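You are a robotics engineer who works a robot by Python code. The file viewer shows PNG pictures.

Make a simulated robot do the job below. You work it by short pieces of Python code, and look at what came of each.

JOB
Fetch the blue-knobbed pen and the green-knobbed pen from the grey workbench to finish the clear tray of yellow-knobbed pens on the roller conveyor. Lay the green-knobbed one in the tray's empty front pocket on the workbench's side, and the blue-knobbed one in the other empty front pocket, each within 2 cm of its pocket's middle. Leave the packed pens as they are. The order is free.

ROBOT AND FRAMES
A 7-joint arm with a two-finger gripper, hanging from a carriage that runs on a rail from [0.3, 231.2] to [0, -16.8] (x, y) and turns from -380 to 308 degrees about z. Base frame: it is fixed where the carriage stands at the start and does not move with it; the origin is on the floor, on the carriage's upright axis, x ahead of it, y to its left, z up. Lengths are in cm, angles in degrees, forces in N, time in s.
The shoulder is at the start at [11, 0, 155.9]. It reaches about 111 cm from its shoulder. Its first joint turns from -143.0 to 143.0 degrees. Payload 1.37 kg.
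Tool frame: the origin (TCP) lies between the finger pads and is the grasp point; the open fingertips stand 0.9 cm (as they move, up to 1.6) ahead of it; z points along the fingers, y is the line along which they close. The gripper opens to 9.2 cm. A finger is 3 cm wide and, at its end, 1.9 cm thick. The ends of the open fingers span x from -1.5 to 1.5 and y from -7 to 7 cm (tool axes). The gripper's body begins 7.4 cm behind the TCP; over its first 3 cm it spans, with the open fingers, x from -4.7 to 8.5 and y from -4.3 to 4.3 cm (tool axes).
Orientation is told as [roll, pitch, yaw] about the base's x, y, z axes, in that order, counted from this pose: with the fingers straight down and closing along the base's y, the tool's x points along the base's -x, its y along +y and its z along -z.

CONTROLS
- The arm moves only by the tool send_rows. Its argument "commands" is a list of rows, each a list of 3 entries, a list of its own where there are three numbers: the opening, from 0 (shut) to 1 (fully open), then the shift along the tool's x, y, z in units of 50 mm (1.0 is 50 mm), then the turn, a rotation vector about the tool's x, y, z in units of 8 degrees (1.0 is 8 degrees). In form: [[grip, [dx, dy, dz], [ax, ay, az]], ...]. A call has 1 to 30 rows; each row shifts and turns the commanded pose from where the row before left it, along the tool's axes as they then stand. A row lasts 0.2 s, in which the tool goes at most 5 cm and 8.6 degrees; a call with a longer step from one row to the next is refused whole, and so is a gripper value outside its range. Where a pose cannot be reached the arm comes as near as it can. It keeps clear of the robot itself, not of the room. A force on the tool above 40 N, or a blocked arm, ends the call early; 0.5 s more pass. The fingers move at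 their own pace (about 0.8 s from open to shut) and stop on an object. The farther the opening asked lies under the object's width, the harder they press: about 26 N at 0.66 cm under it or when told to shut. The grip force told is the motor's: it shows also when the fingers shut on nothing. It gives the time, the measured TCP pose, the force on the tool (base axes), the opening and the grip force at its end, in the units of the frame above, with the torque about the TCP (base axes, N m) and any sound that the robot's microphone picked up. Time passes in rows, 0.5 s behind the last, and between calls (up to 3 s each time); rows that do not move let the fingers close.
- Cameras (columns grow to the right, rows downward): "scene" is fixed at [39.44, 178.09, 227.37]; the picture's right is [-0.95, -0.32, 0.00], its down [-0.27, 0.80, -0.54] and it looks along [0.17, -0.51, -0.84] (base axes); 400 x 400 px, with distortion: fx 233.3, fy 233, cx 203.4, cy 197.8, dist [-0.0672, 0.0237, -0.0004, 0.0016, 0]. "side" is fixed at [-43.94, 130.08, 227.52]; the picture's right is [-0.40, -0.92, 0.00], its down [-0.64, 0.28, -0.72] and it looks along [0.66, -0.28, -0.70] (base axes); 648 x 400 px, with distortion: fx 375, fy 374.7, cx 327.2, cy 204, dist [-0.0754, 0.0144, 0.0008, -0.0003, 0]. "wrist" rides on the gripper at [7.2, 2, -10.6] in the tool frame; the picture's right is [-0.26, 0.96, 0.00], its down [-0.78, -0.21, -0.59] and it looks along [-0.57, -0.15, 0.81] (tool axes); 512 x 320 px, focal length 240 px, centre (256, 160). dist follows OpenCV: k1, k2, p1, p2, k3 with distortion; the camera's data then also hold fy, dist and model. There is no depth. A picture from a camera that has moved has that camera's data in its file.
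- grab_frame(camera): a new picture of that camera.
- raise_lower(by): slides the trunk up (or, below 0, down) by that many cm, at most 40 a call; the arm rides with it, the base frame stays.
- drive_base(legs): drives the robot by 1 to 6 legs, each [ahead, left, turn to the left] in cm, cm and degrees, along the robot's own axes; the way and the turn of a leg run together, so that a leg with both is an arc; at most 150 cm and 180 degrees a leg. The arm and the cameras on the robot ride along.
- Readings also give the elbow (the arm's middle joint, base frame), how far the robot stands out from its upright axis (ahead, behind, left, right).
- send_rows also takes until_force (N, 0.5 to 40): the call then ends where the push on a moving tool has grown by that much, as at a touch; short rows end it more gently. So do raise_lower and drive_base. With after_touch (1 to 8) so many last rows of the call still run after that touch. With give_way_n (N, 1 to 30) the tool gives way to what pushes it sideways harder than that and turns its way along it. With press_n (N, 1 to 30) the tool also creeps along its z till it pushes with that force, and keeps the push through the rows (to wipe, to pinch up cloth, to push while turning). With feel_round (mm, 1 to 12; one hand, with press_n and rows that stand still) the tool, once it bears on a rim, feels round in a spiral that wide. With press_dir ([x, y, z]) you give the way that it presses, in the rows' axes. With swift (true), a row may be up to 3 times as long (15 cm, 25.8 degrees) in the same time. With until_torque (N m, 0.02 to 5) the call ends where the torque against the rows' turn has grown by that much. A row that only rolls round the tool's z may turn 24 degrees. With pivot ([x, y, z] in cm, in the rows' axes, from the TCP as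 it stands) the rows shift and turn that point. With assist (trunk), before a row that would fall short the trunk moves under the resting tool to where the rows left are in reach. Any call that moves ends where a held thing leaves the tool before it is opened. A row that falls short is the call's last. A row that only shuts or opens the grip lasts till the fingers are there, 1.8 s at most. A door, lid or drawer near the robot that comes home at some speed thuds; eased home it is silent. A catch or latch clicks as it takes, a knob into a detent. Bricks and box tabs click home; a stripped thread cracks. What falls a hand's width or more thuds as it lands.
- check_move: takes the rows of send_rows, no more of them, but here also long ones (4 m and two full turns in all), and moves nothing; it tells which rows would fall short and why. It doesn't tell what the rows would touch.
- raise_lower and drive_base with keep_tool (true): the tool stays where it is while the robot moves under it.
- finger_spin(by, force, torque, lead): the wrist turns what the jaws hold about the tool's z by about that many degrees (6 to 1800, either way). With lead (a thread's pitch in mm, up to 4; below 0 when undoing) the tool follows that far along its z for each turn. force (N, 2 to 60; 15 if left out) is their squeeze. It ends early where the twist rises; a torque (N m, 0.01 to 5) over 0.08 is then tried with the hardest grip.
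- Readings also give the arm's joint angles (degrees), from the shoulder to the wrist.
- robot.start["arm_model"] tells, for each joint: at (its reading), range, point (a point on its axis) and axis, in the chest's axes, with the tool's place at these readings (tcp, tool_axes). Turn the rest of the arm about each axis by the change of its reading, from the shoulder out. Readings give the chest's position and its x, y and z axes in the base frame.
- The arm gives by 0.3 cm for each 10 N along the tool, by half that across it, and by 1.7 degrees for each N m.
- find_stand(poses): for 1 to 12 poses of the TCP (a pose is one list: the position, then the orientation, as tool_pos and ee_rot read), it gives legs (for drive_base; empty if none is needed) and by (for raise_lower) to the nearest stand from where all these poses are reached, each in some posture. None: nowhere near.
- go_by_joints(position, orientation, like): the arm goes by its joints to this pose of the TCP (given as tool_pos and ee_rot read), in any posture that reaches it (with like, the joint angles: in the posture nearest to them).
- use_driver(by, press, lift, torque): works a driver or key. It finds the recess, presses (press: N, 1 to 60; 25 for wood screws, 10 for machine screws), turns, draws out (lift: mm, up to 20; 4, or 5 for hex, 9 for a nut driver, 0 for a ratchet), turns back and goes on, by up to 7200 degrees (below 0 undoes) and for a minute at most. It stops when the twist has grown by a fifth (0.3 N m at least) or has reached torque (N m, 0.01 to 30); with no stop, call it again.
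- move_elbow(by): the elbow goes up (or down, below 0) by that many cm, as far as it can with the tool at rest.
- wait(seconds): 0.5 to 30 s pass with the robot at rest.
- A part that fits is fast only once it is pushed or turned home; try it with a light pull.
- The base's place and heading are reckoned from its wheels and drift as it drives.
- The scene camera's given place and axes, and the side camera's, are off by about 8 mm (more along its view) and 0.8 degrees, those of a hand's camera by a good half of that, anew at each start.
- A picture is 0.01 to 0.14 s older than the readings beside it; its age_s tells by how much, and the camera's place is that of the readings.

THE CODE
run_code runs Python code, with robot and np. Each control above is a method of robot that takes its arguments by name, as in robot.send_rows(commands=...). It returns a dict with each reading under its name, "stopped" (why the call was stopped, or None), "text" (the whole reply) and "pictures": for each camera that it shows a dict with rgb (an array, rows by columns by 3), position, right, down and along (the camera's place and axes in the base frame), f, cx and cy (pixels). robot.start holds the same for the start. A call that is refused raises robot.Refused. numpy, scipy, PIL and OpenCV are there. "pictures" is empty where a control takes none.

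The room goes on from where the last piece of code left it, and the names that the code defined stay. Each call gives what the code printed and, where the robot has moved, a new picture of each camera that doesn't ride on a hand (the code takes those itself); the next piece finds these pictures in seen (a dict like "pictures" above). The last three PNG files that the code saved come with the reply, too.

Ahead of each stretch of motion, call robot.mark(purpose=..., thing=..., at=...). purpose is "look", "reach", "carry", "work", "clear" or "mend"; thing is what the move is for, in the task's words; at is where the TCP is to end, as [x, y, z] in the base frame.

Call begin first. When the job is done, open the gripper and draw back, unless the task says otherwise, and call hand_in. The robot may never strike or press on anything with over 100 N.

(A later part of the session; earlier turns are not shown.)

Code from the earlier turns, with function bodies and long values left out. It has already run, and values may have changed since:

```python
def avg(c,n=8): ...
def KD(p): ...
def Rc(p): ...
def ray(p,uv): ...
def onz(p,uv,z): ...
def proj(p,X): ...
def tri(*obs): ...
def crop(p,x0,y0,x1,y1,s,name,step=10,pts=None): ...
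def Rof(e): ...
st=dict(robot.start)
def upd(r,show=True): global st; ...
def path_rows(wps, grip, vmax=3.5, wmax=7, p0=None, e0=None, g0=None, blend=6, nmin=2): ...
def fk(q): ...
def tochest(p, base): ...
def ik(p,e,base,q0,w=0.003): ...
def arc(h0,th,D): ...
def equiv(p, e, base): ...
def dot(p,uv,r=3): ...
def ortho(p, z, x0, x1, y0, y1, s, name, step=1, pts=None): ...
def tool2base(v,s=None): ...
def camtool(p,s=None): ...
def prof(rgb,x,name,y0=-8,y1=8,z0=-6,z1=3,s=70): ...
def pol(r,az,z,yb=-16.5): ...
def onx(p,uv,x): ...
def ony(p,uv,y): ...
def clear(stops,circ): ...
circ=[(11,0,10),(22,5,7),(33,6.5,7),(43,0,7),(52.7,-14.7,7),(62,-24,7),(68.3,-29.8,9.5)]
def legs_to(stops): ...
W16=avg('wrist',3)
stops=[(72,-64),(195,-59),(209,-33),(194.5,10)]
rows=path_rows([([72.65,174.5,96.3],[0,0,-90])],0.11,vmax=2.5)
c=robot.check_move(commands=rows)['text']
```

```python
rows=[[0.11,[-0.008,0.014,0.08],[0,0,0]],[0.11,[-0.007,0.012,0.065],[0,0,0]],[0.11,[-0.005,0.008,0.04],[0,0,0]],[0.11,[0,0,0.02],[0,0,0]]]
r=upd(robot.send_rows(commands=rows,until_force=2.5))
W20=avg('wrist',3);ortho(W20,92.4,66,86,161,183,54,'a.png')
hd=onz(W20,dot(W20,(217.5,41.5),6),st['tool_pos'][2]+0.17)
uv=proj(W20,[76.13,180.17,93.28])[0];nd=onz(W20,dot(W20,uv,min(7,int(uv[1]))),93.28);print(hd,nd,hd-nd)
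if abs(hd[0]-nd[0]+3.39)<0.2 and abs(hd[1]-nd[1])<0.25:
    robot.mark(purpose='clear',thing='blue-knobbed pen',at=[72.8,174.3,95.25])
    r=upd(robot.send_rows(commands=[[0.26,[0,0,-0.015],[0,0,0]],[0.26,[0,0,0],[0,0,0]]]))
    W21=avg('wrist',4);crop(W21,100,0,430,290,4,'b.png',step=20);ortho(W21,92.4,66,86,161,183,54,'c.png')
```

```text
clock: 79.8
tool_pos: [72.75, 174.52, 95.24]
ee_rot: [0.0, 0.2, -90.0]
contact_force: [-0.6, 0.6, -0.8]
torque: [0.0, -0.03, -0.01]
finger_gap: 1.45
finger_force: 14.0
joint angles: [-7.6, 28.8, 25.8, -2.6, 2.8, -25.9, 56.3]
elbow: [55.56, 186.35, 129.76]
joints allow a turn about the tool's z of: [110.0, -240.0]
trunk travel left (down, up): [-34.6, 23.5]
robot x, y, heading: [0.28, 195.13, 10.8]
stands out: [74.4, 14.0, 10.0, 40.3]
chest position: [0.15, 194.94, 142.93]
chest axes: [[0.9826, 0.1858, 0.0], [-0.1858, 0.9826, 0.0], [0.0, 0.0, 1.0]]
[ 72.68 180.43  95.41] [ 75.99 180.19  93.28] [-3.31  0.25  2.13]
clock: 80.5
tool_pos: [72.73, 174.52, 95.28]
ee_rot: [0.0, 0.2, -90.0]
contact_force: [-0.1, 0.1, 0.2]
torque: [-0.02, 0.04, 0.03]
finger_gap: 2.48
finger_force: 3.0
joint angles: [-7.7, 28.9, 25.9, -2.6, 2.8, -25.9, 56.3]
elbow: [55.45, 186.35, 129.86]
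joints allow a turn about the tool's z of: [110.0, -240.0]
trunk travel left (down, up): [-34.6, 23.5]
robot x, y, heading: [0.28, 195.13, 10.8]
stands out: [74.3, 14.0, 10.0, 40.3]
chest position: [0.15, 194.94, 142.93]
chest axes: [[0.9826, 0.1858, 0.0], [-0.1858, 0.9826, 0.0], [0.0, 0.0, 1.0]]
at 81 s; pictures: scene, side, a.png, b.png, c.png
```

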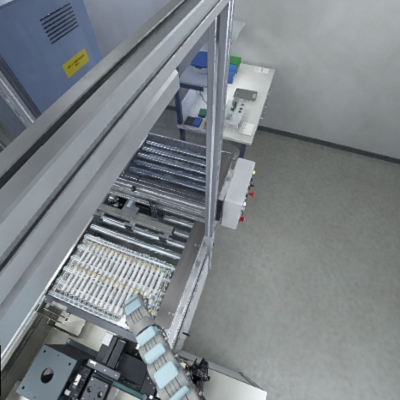

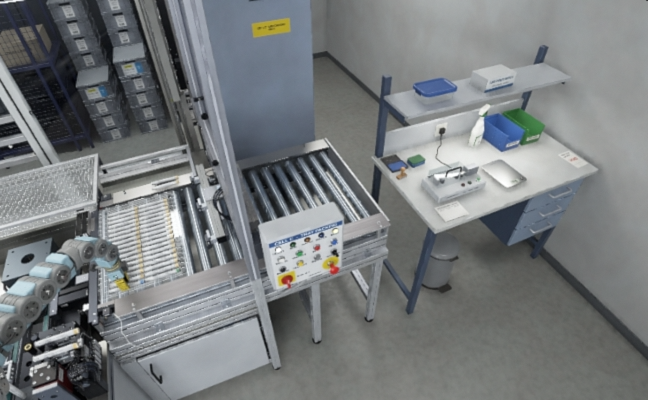

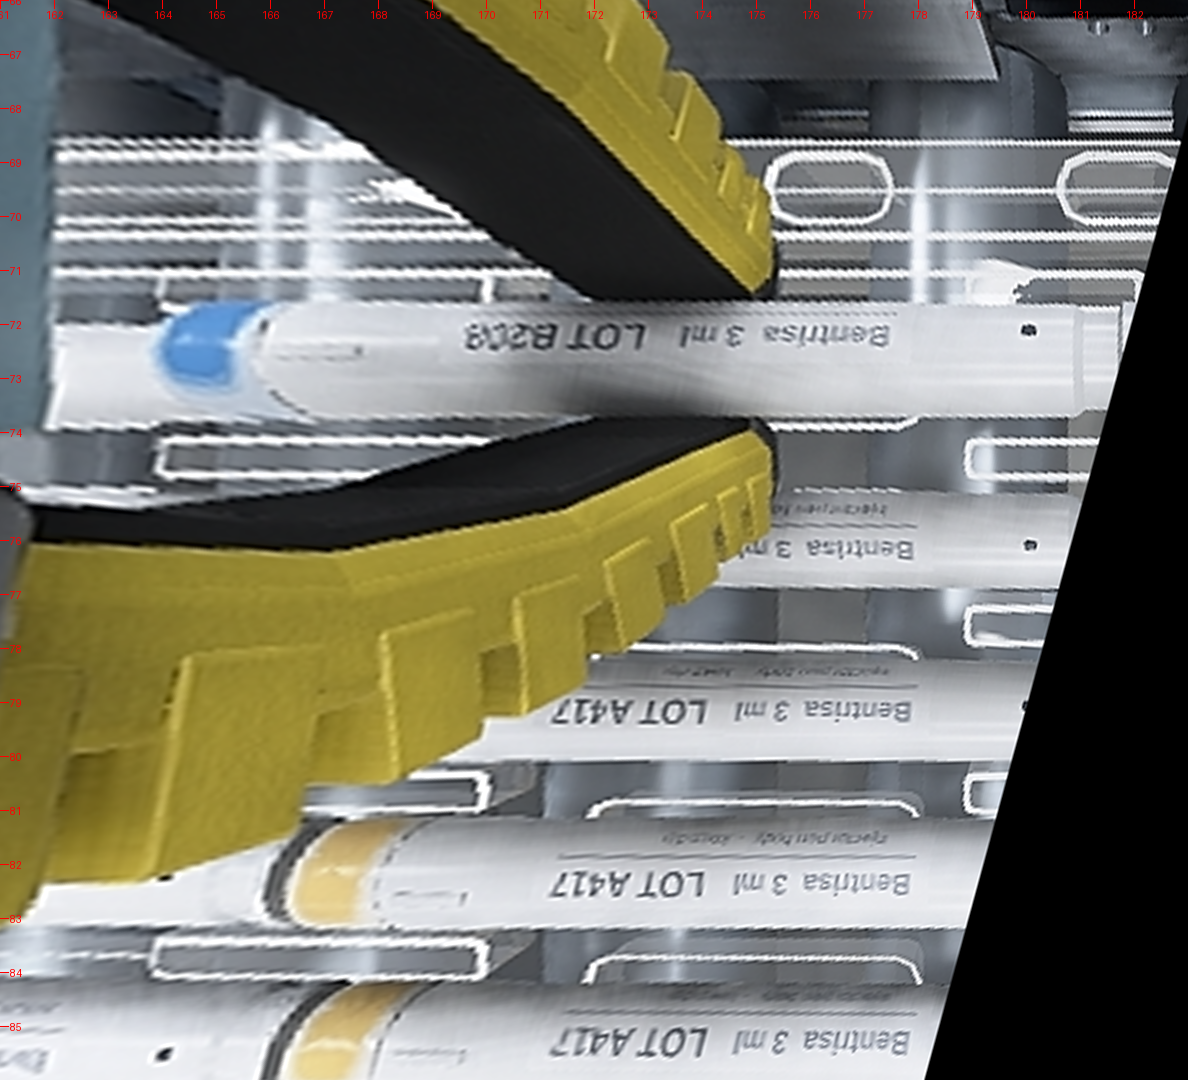

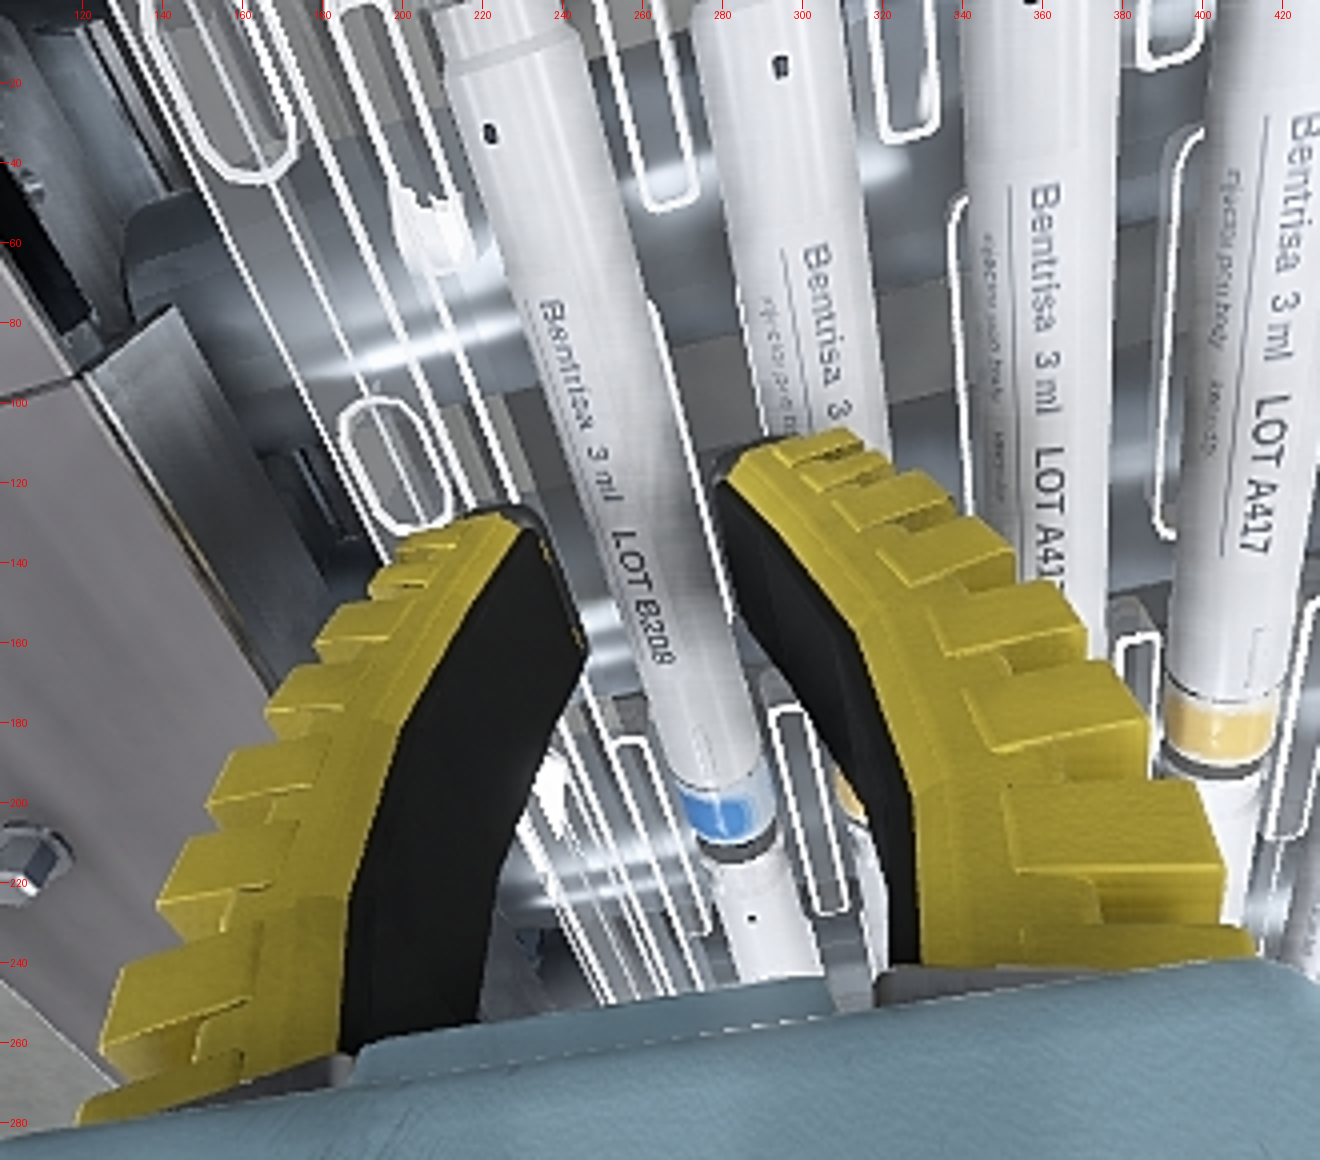

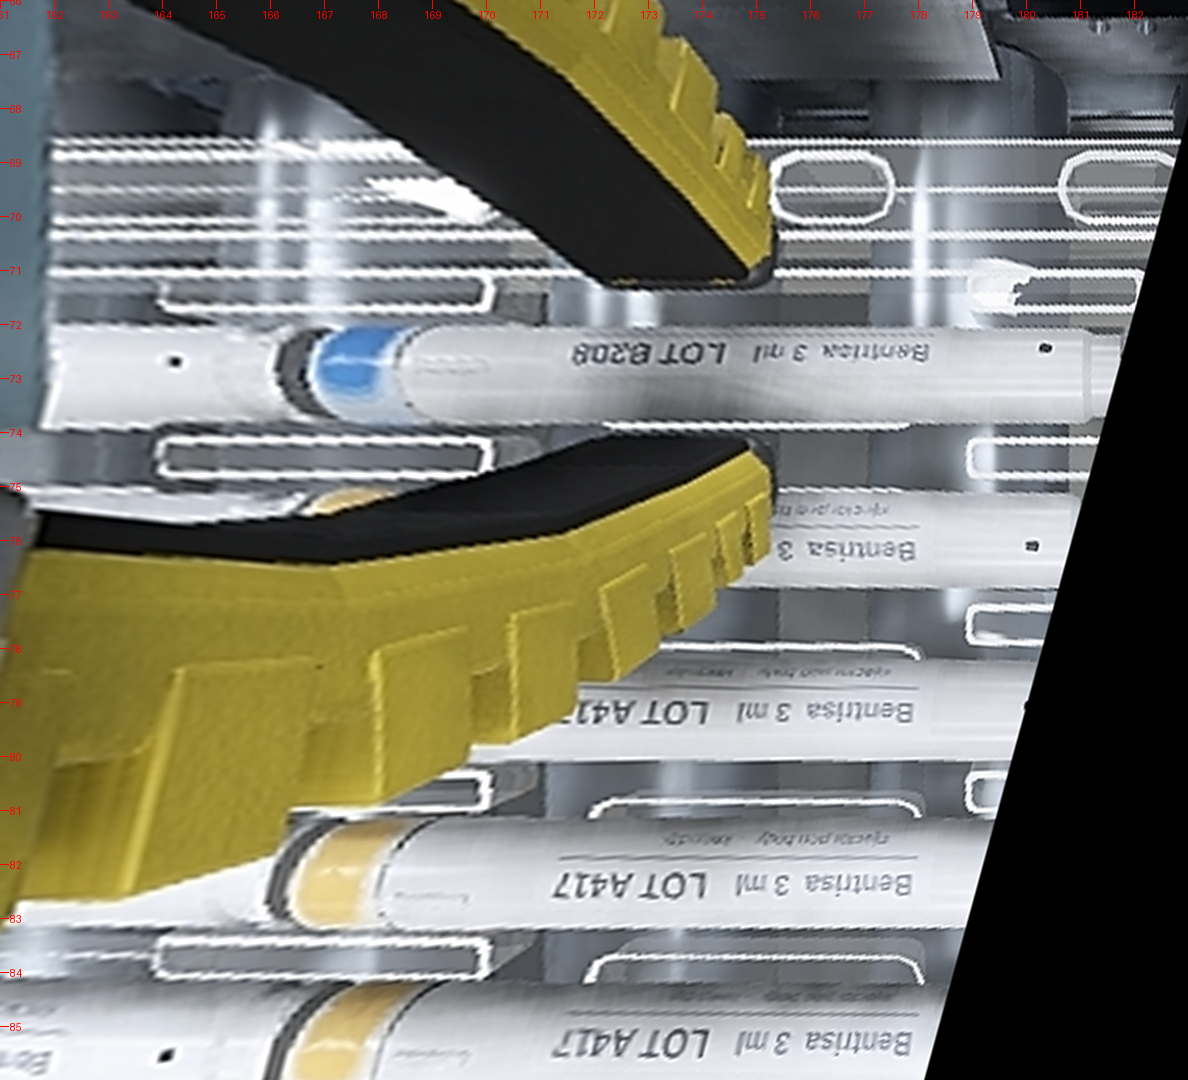

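```python
robot.mark(purpose='clear',thing='blue-knobbed pen',at=[72.5,176.5,113])
rows=path_rows([([72.73,174.52,99],[0,0,-90]),([72.5,176.5,113],[0,0,-90])],1.0,blend=1.5,vmax=3.5)
rows[0][0]=0.26;rows[1][0]=0.26
c=robot.check_move(commands=rows)['text'];print(c)
if 'every row' in c:
    r=upd(robot.send_rows(commands=rows))
    W22=avg('wrist',4);crop(W22,0,0,512,320,3,'a.png',step=20);ortho(W22,92.4,66,88,146,186,32,'b.png')
    crop(avg('side',4),0,0,648,400,2,'c.png',step=50)
```

```text
every row is in reach
clock: 82.7
tool_pos: [72.47, 176.42, 112.88]
ee_rot: [-0.1, -0.2, -90.1]
contact_force: [0.9, -0.3, -0.2]
torque: [0.01, 0.01, 0.0]
finger_gap: 9.21
finger_force: 0.0
joint angles: [-20.4, 31.9, 32.7, 3.2, -5.5, -35.1, 54.4]
elbow: [54.02, 189.8, 138.8]
joints allow a turn about the tool's z of: [110.0, -230.0]
trunk travel left (down, up): [-34.6, 23.5]
robot x, y, heading: [0.28, 195.13, 10.8]
stands out: [74.9, 14.0, 12.9, 38.4]
chest position: [0.16, 194.94, 142.93]
chest axes: [[0.9826, 0.1858, 0.0001], [-0.1858, 0.9826, 0.0], [-0.0001, 0.0, 1.0]]
at 83 s; pictures: scene, side, a.png, b.png, c.png
```

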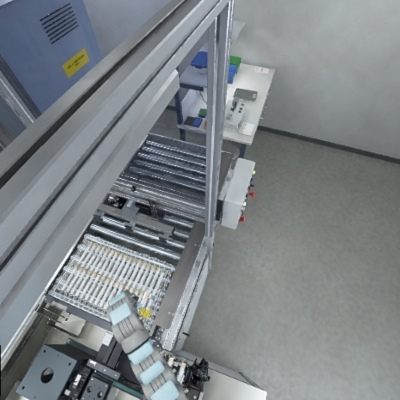

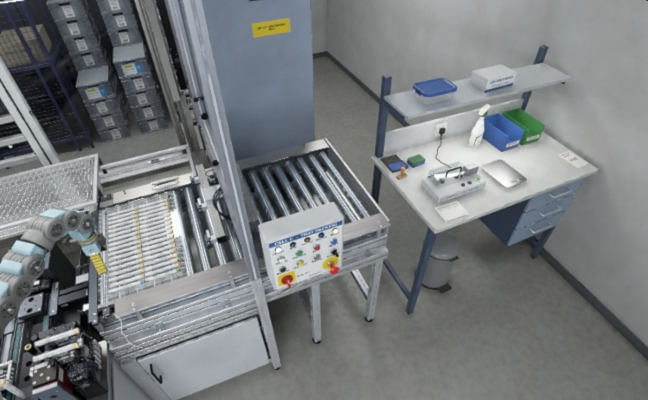

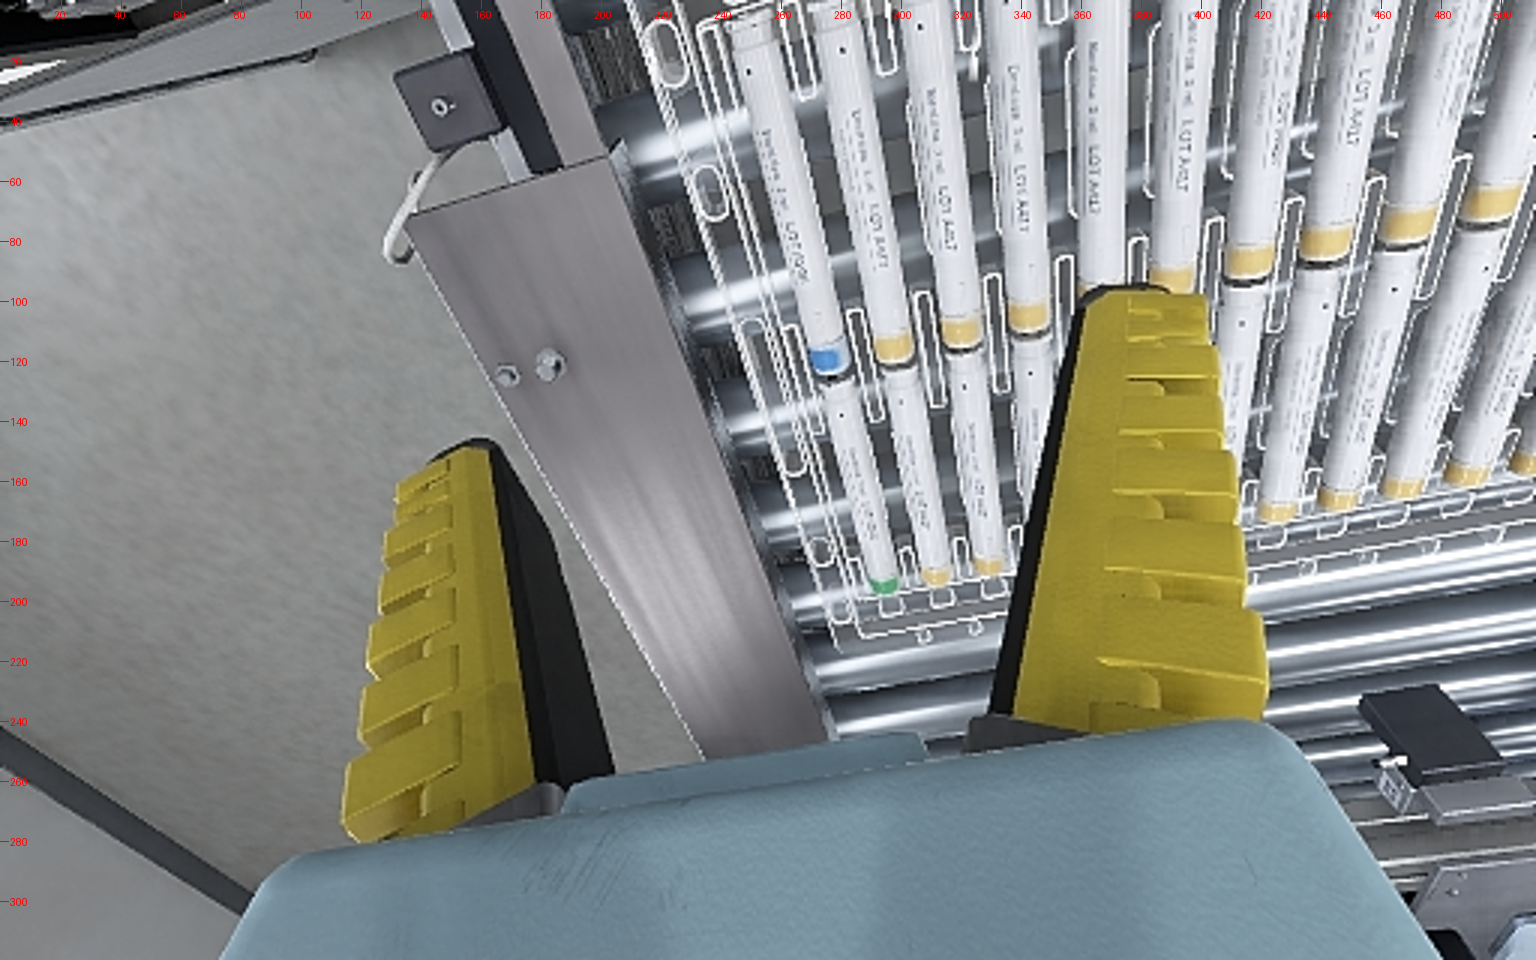

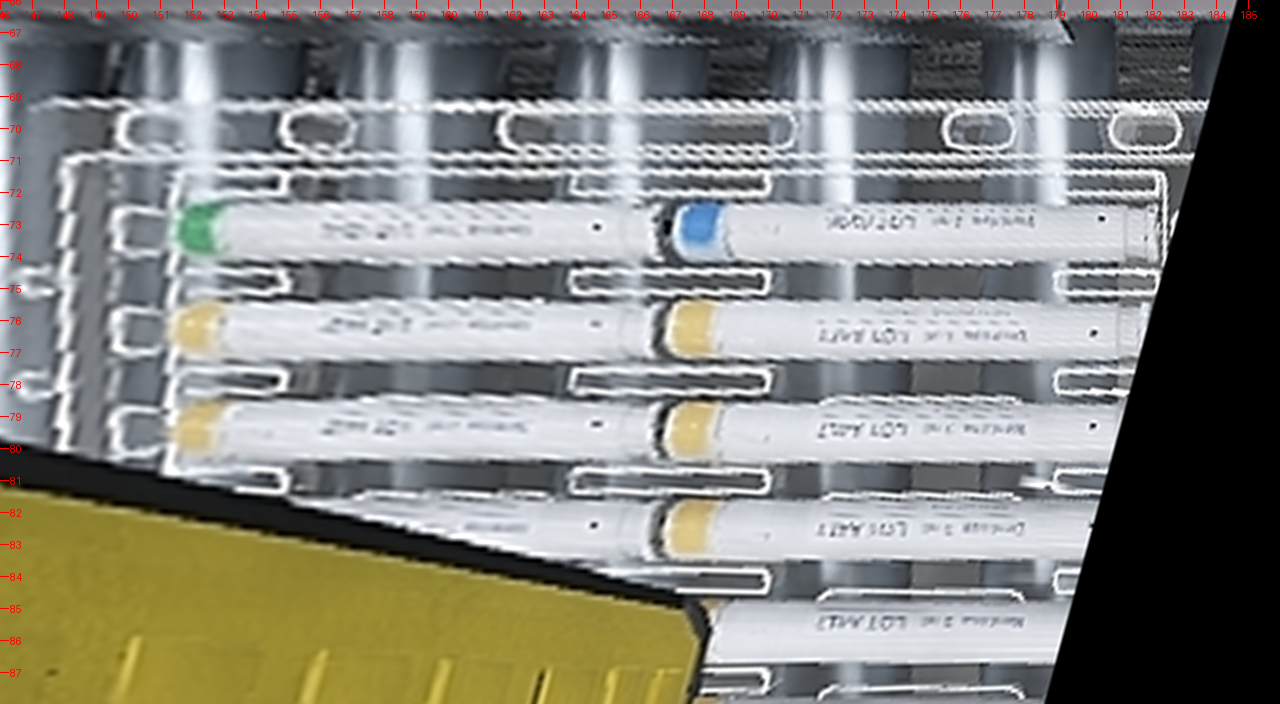

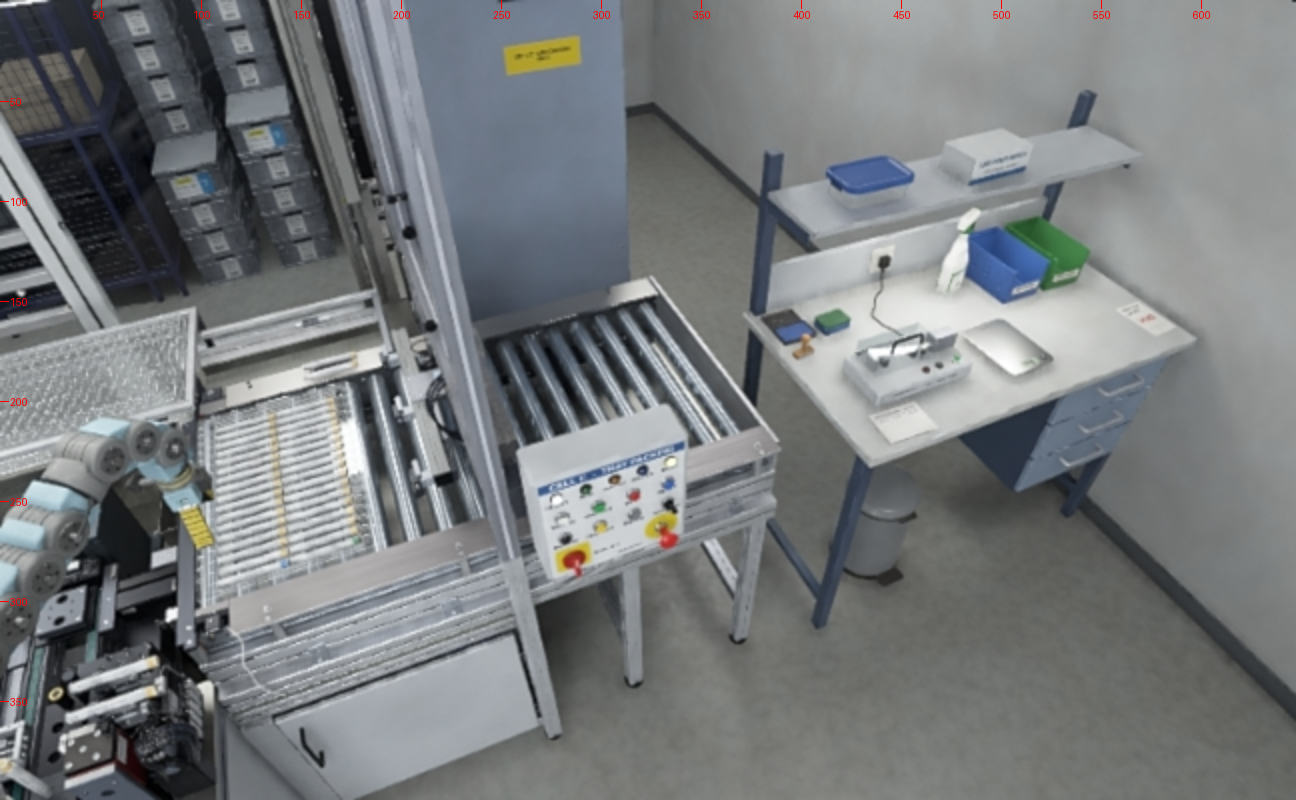

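Request:
hand_in()

```text
Handed in.
```

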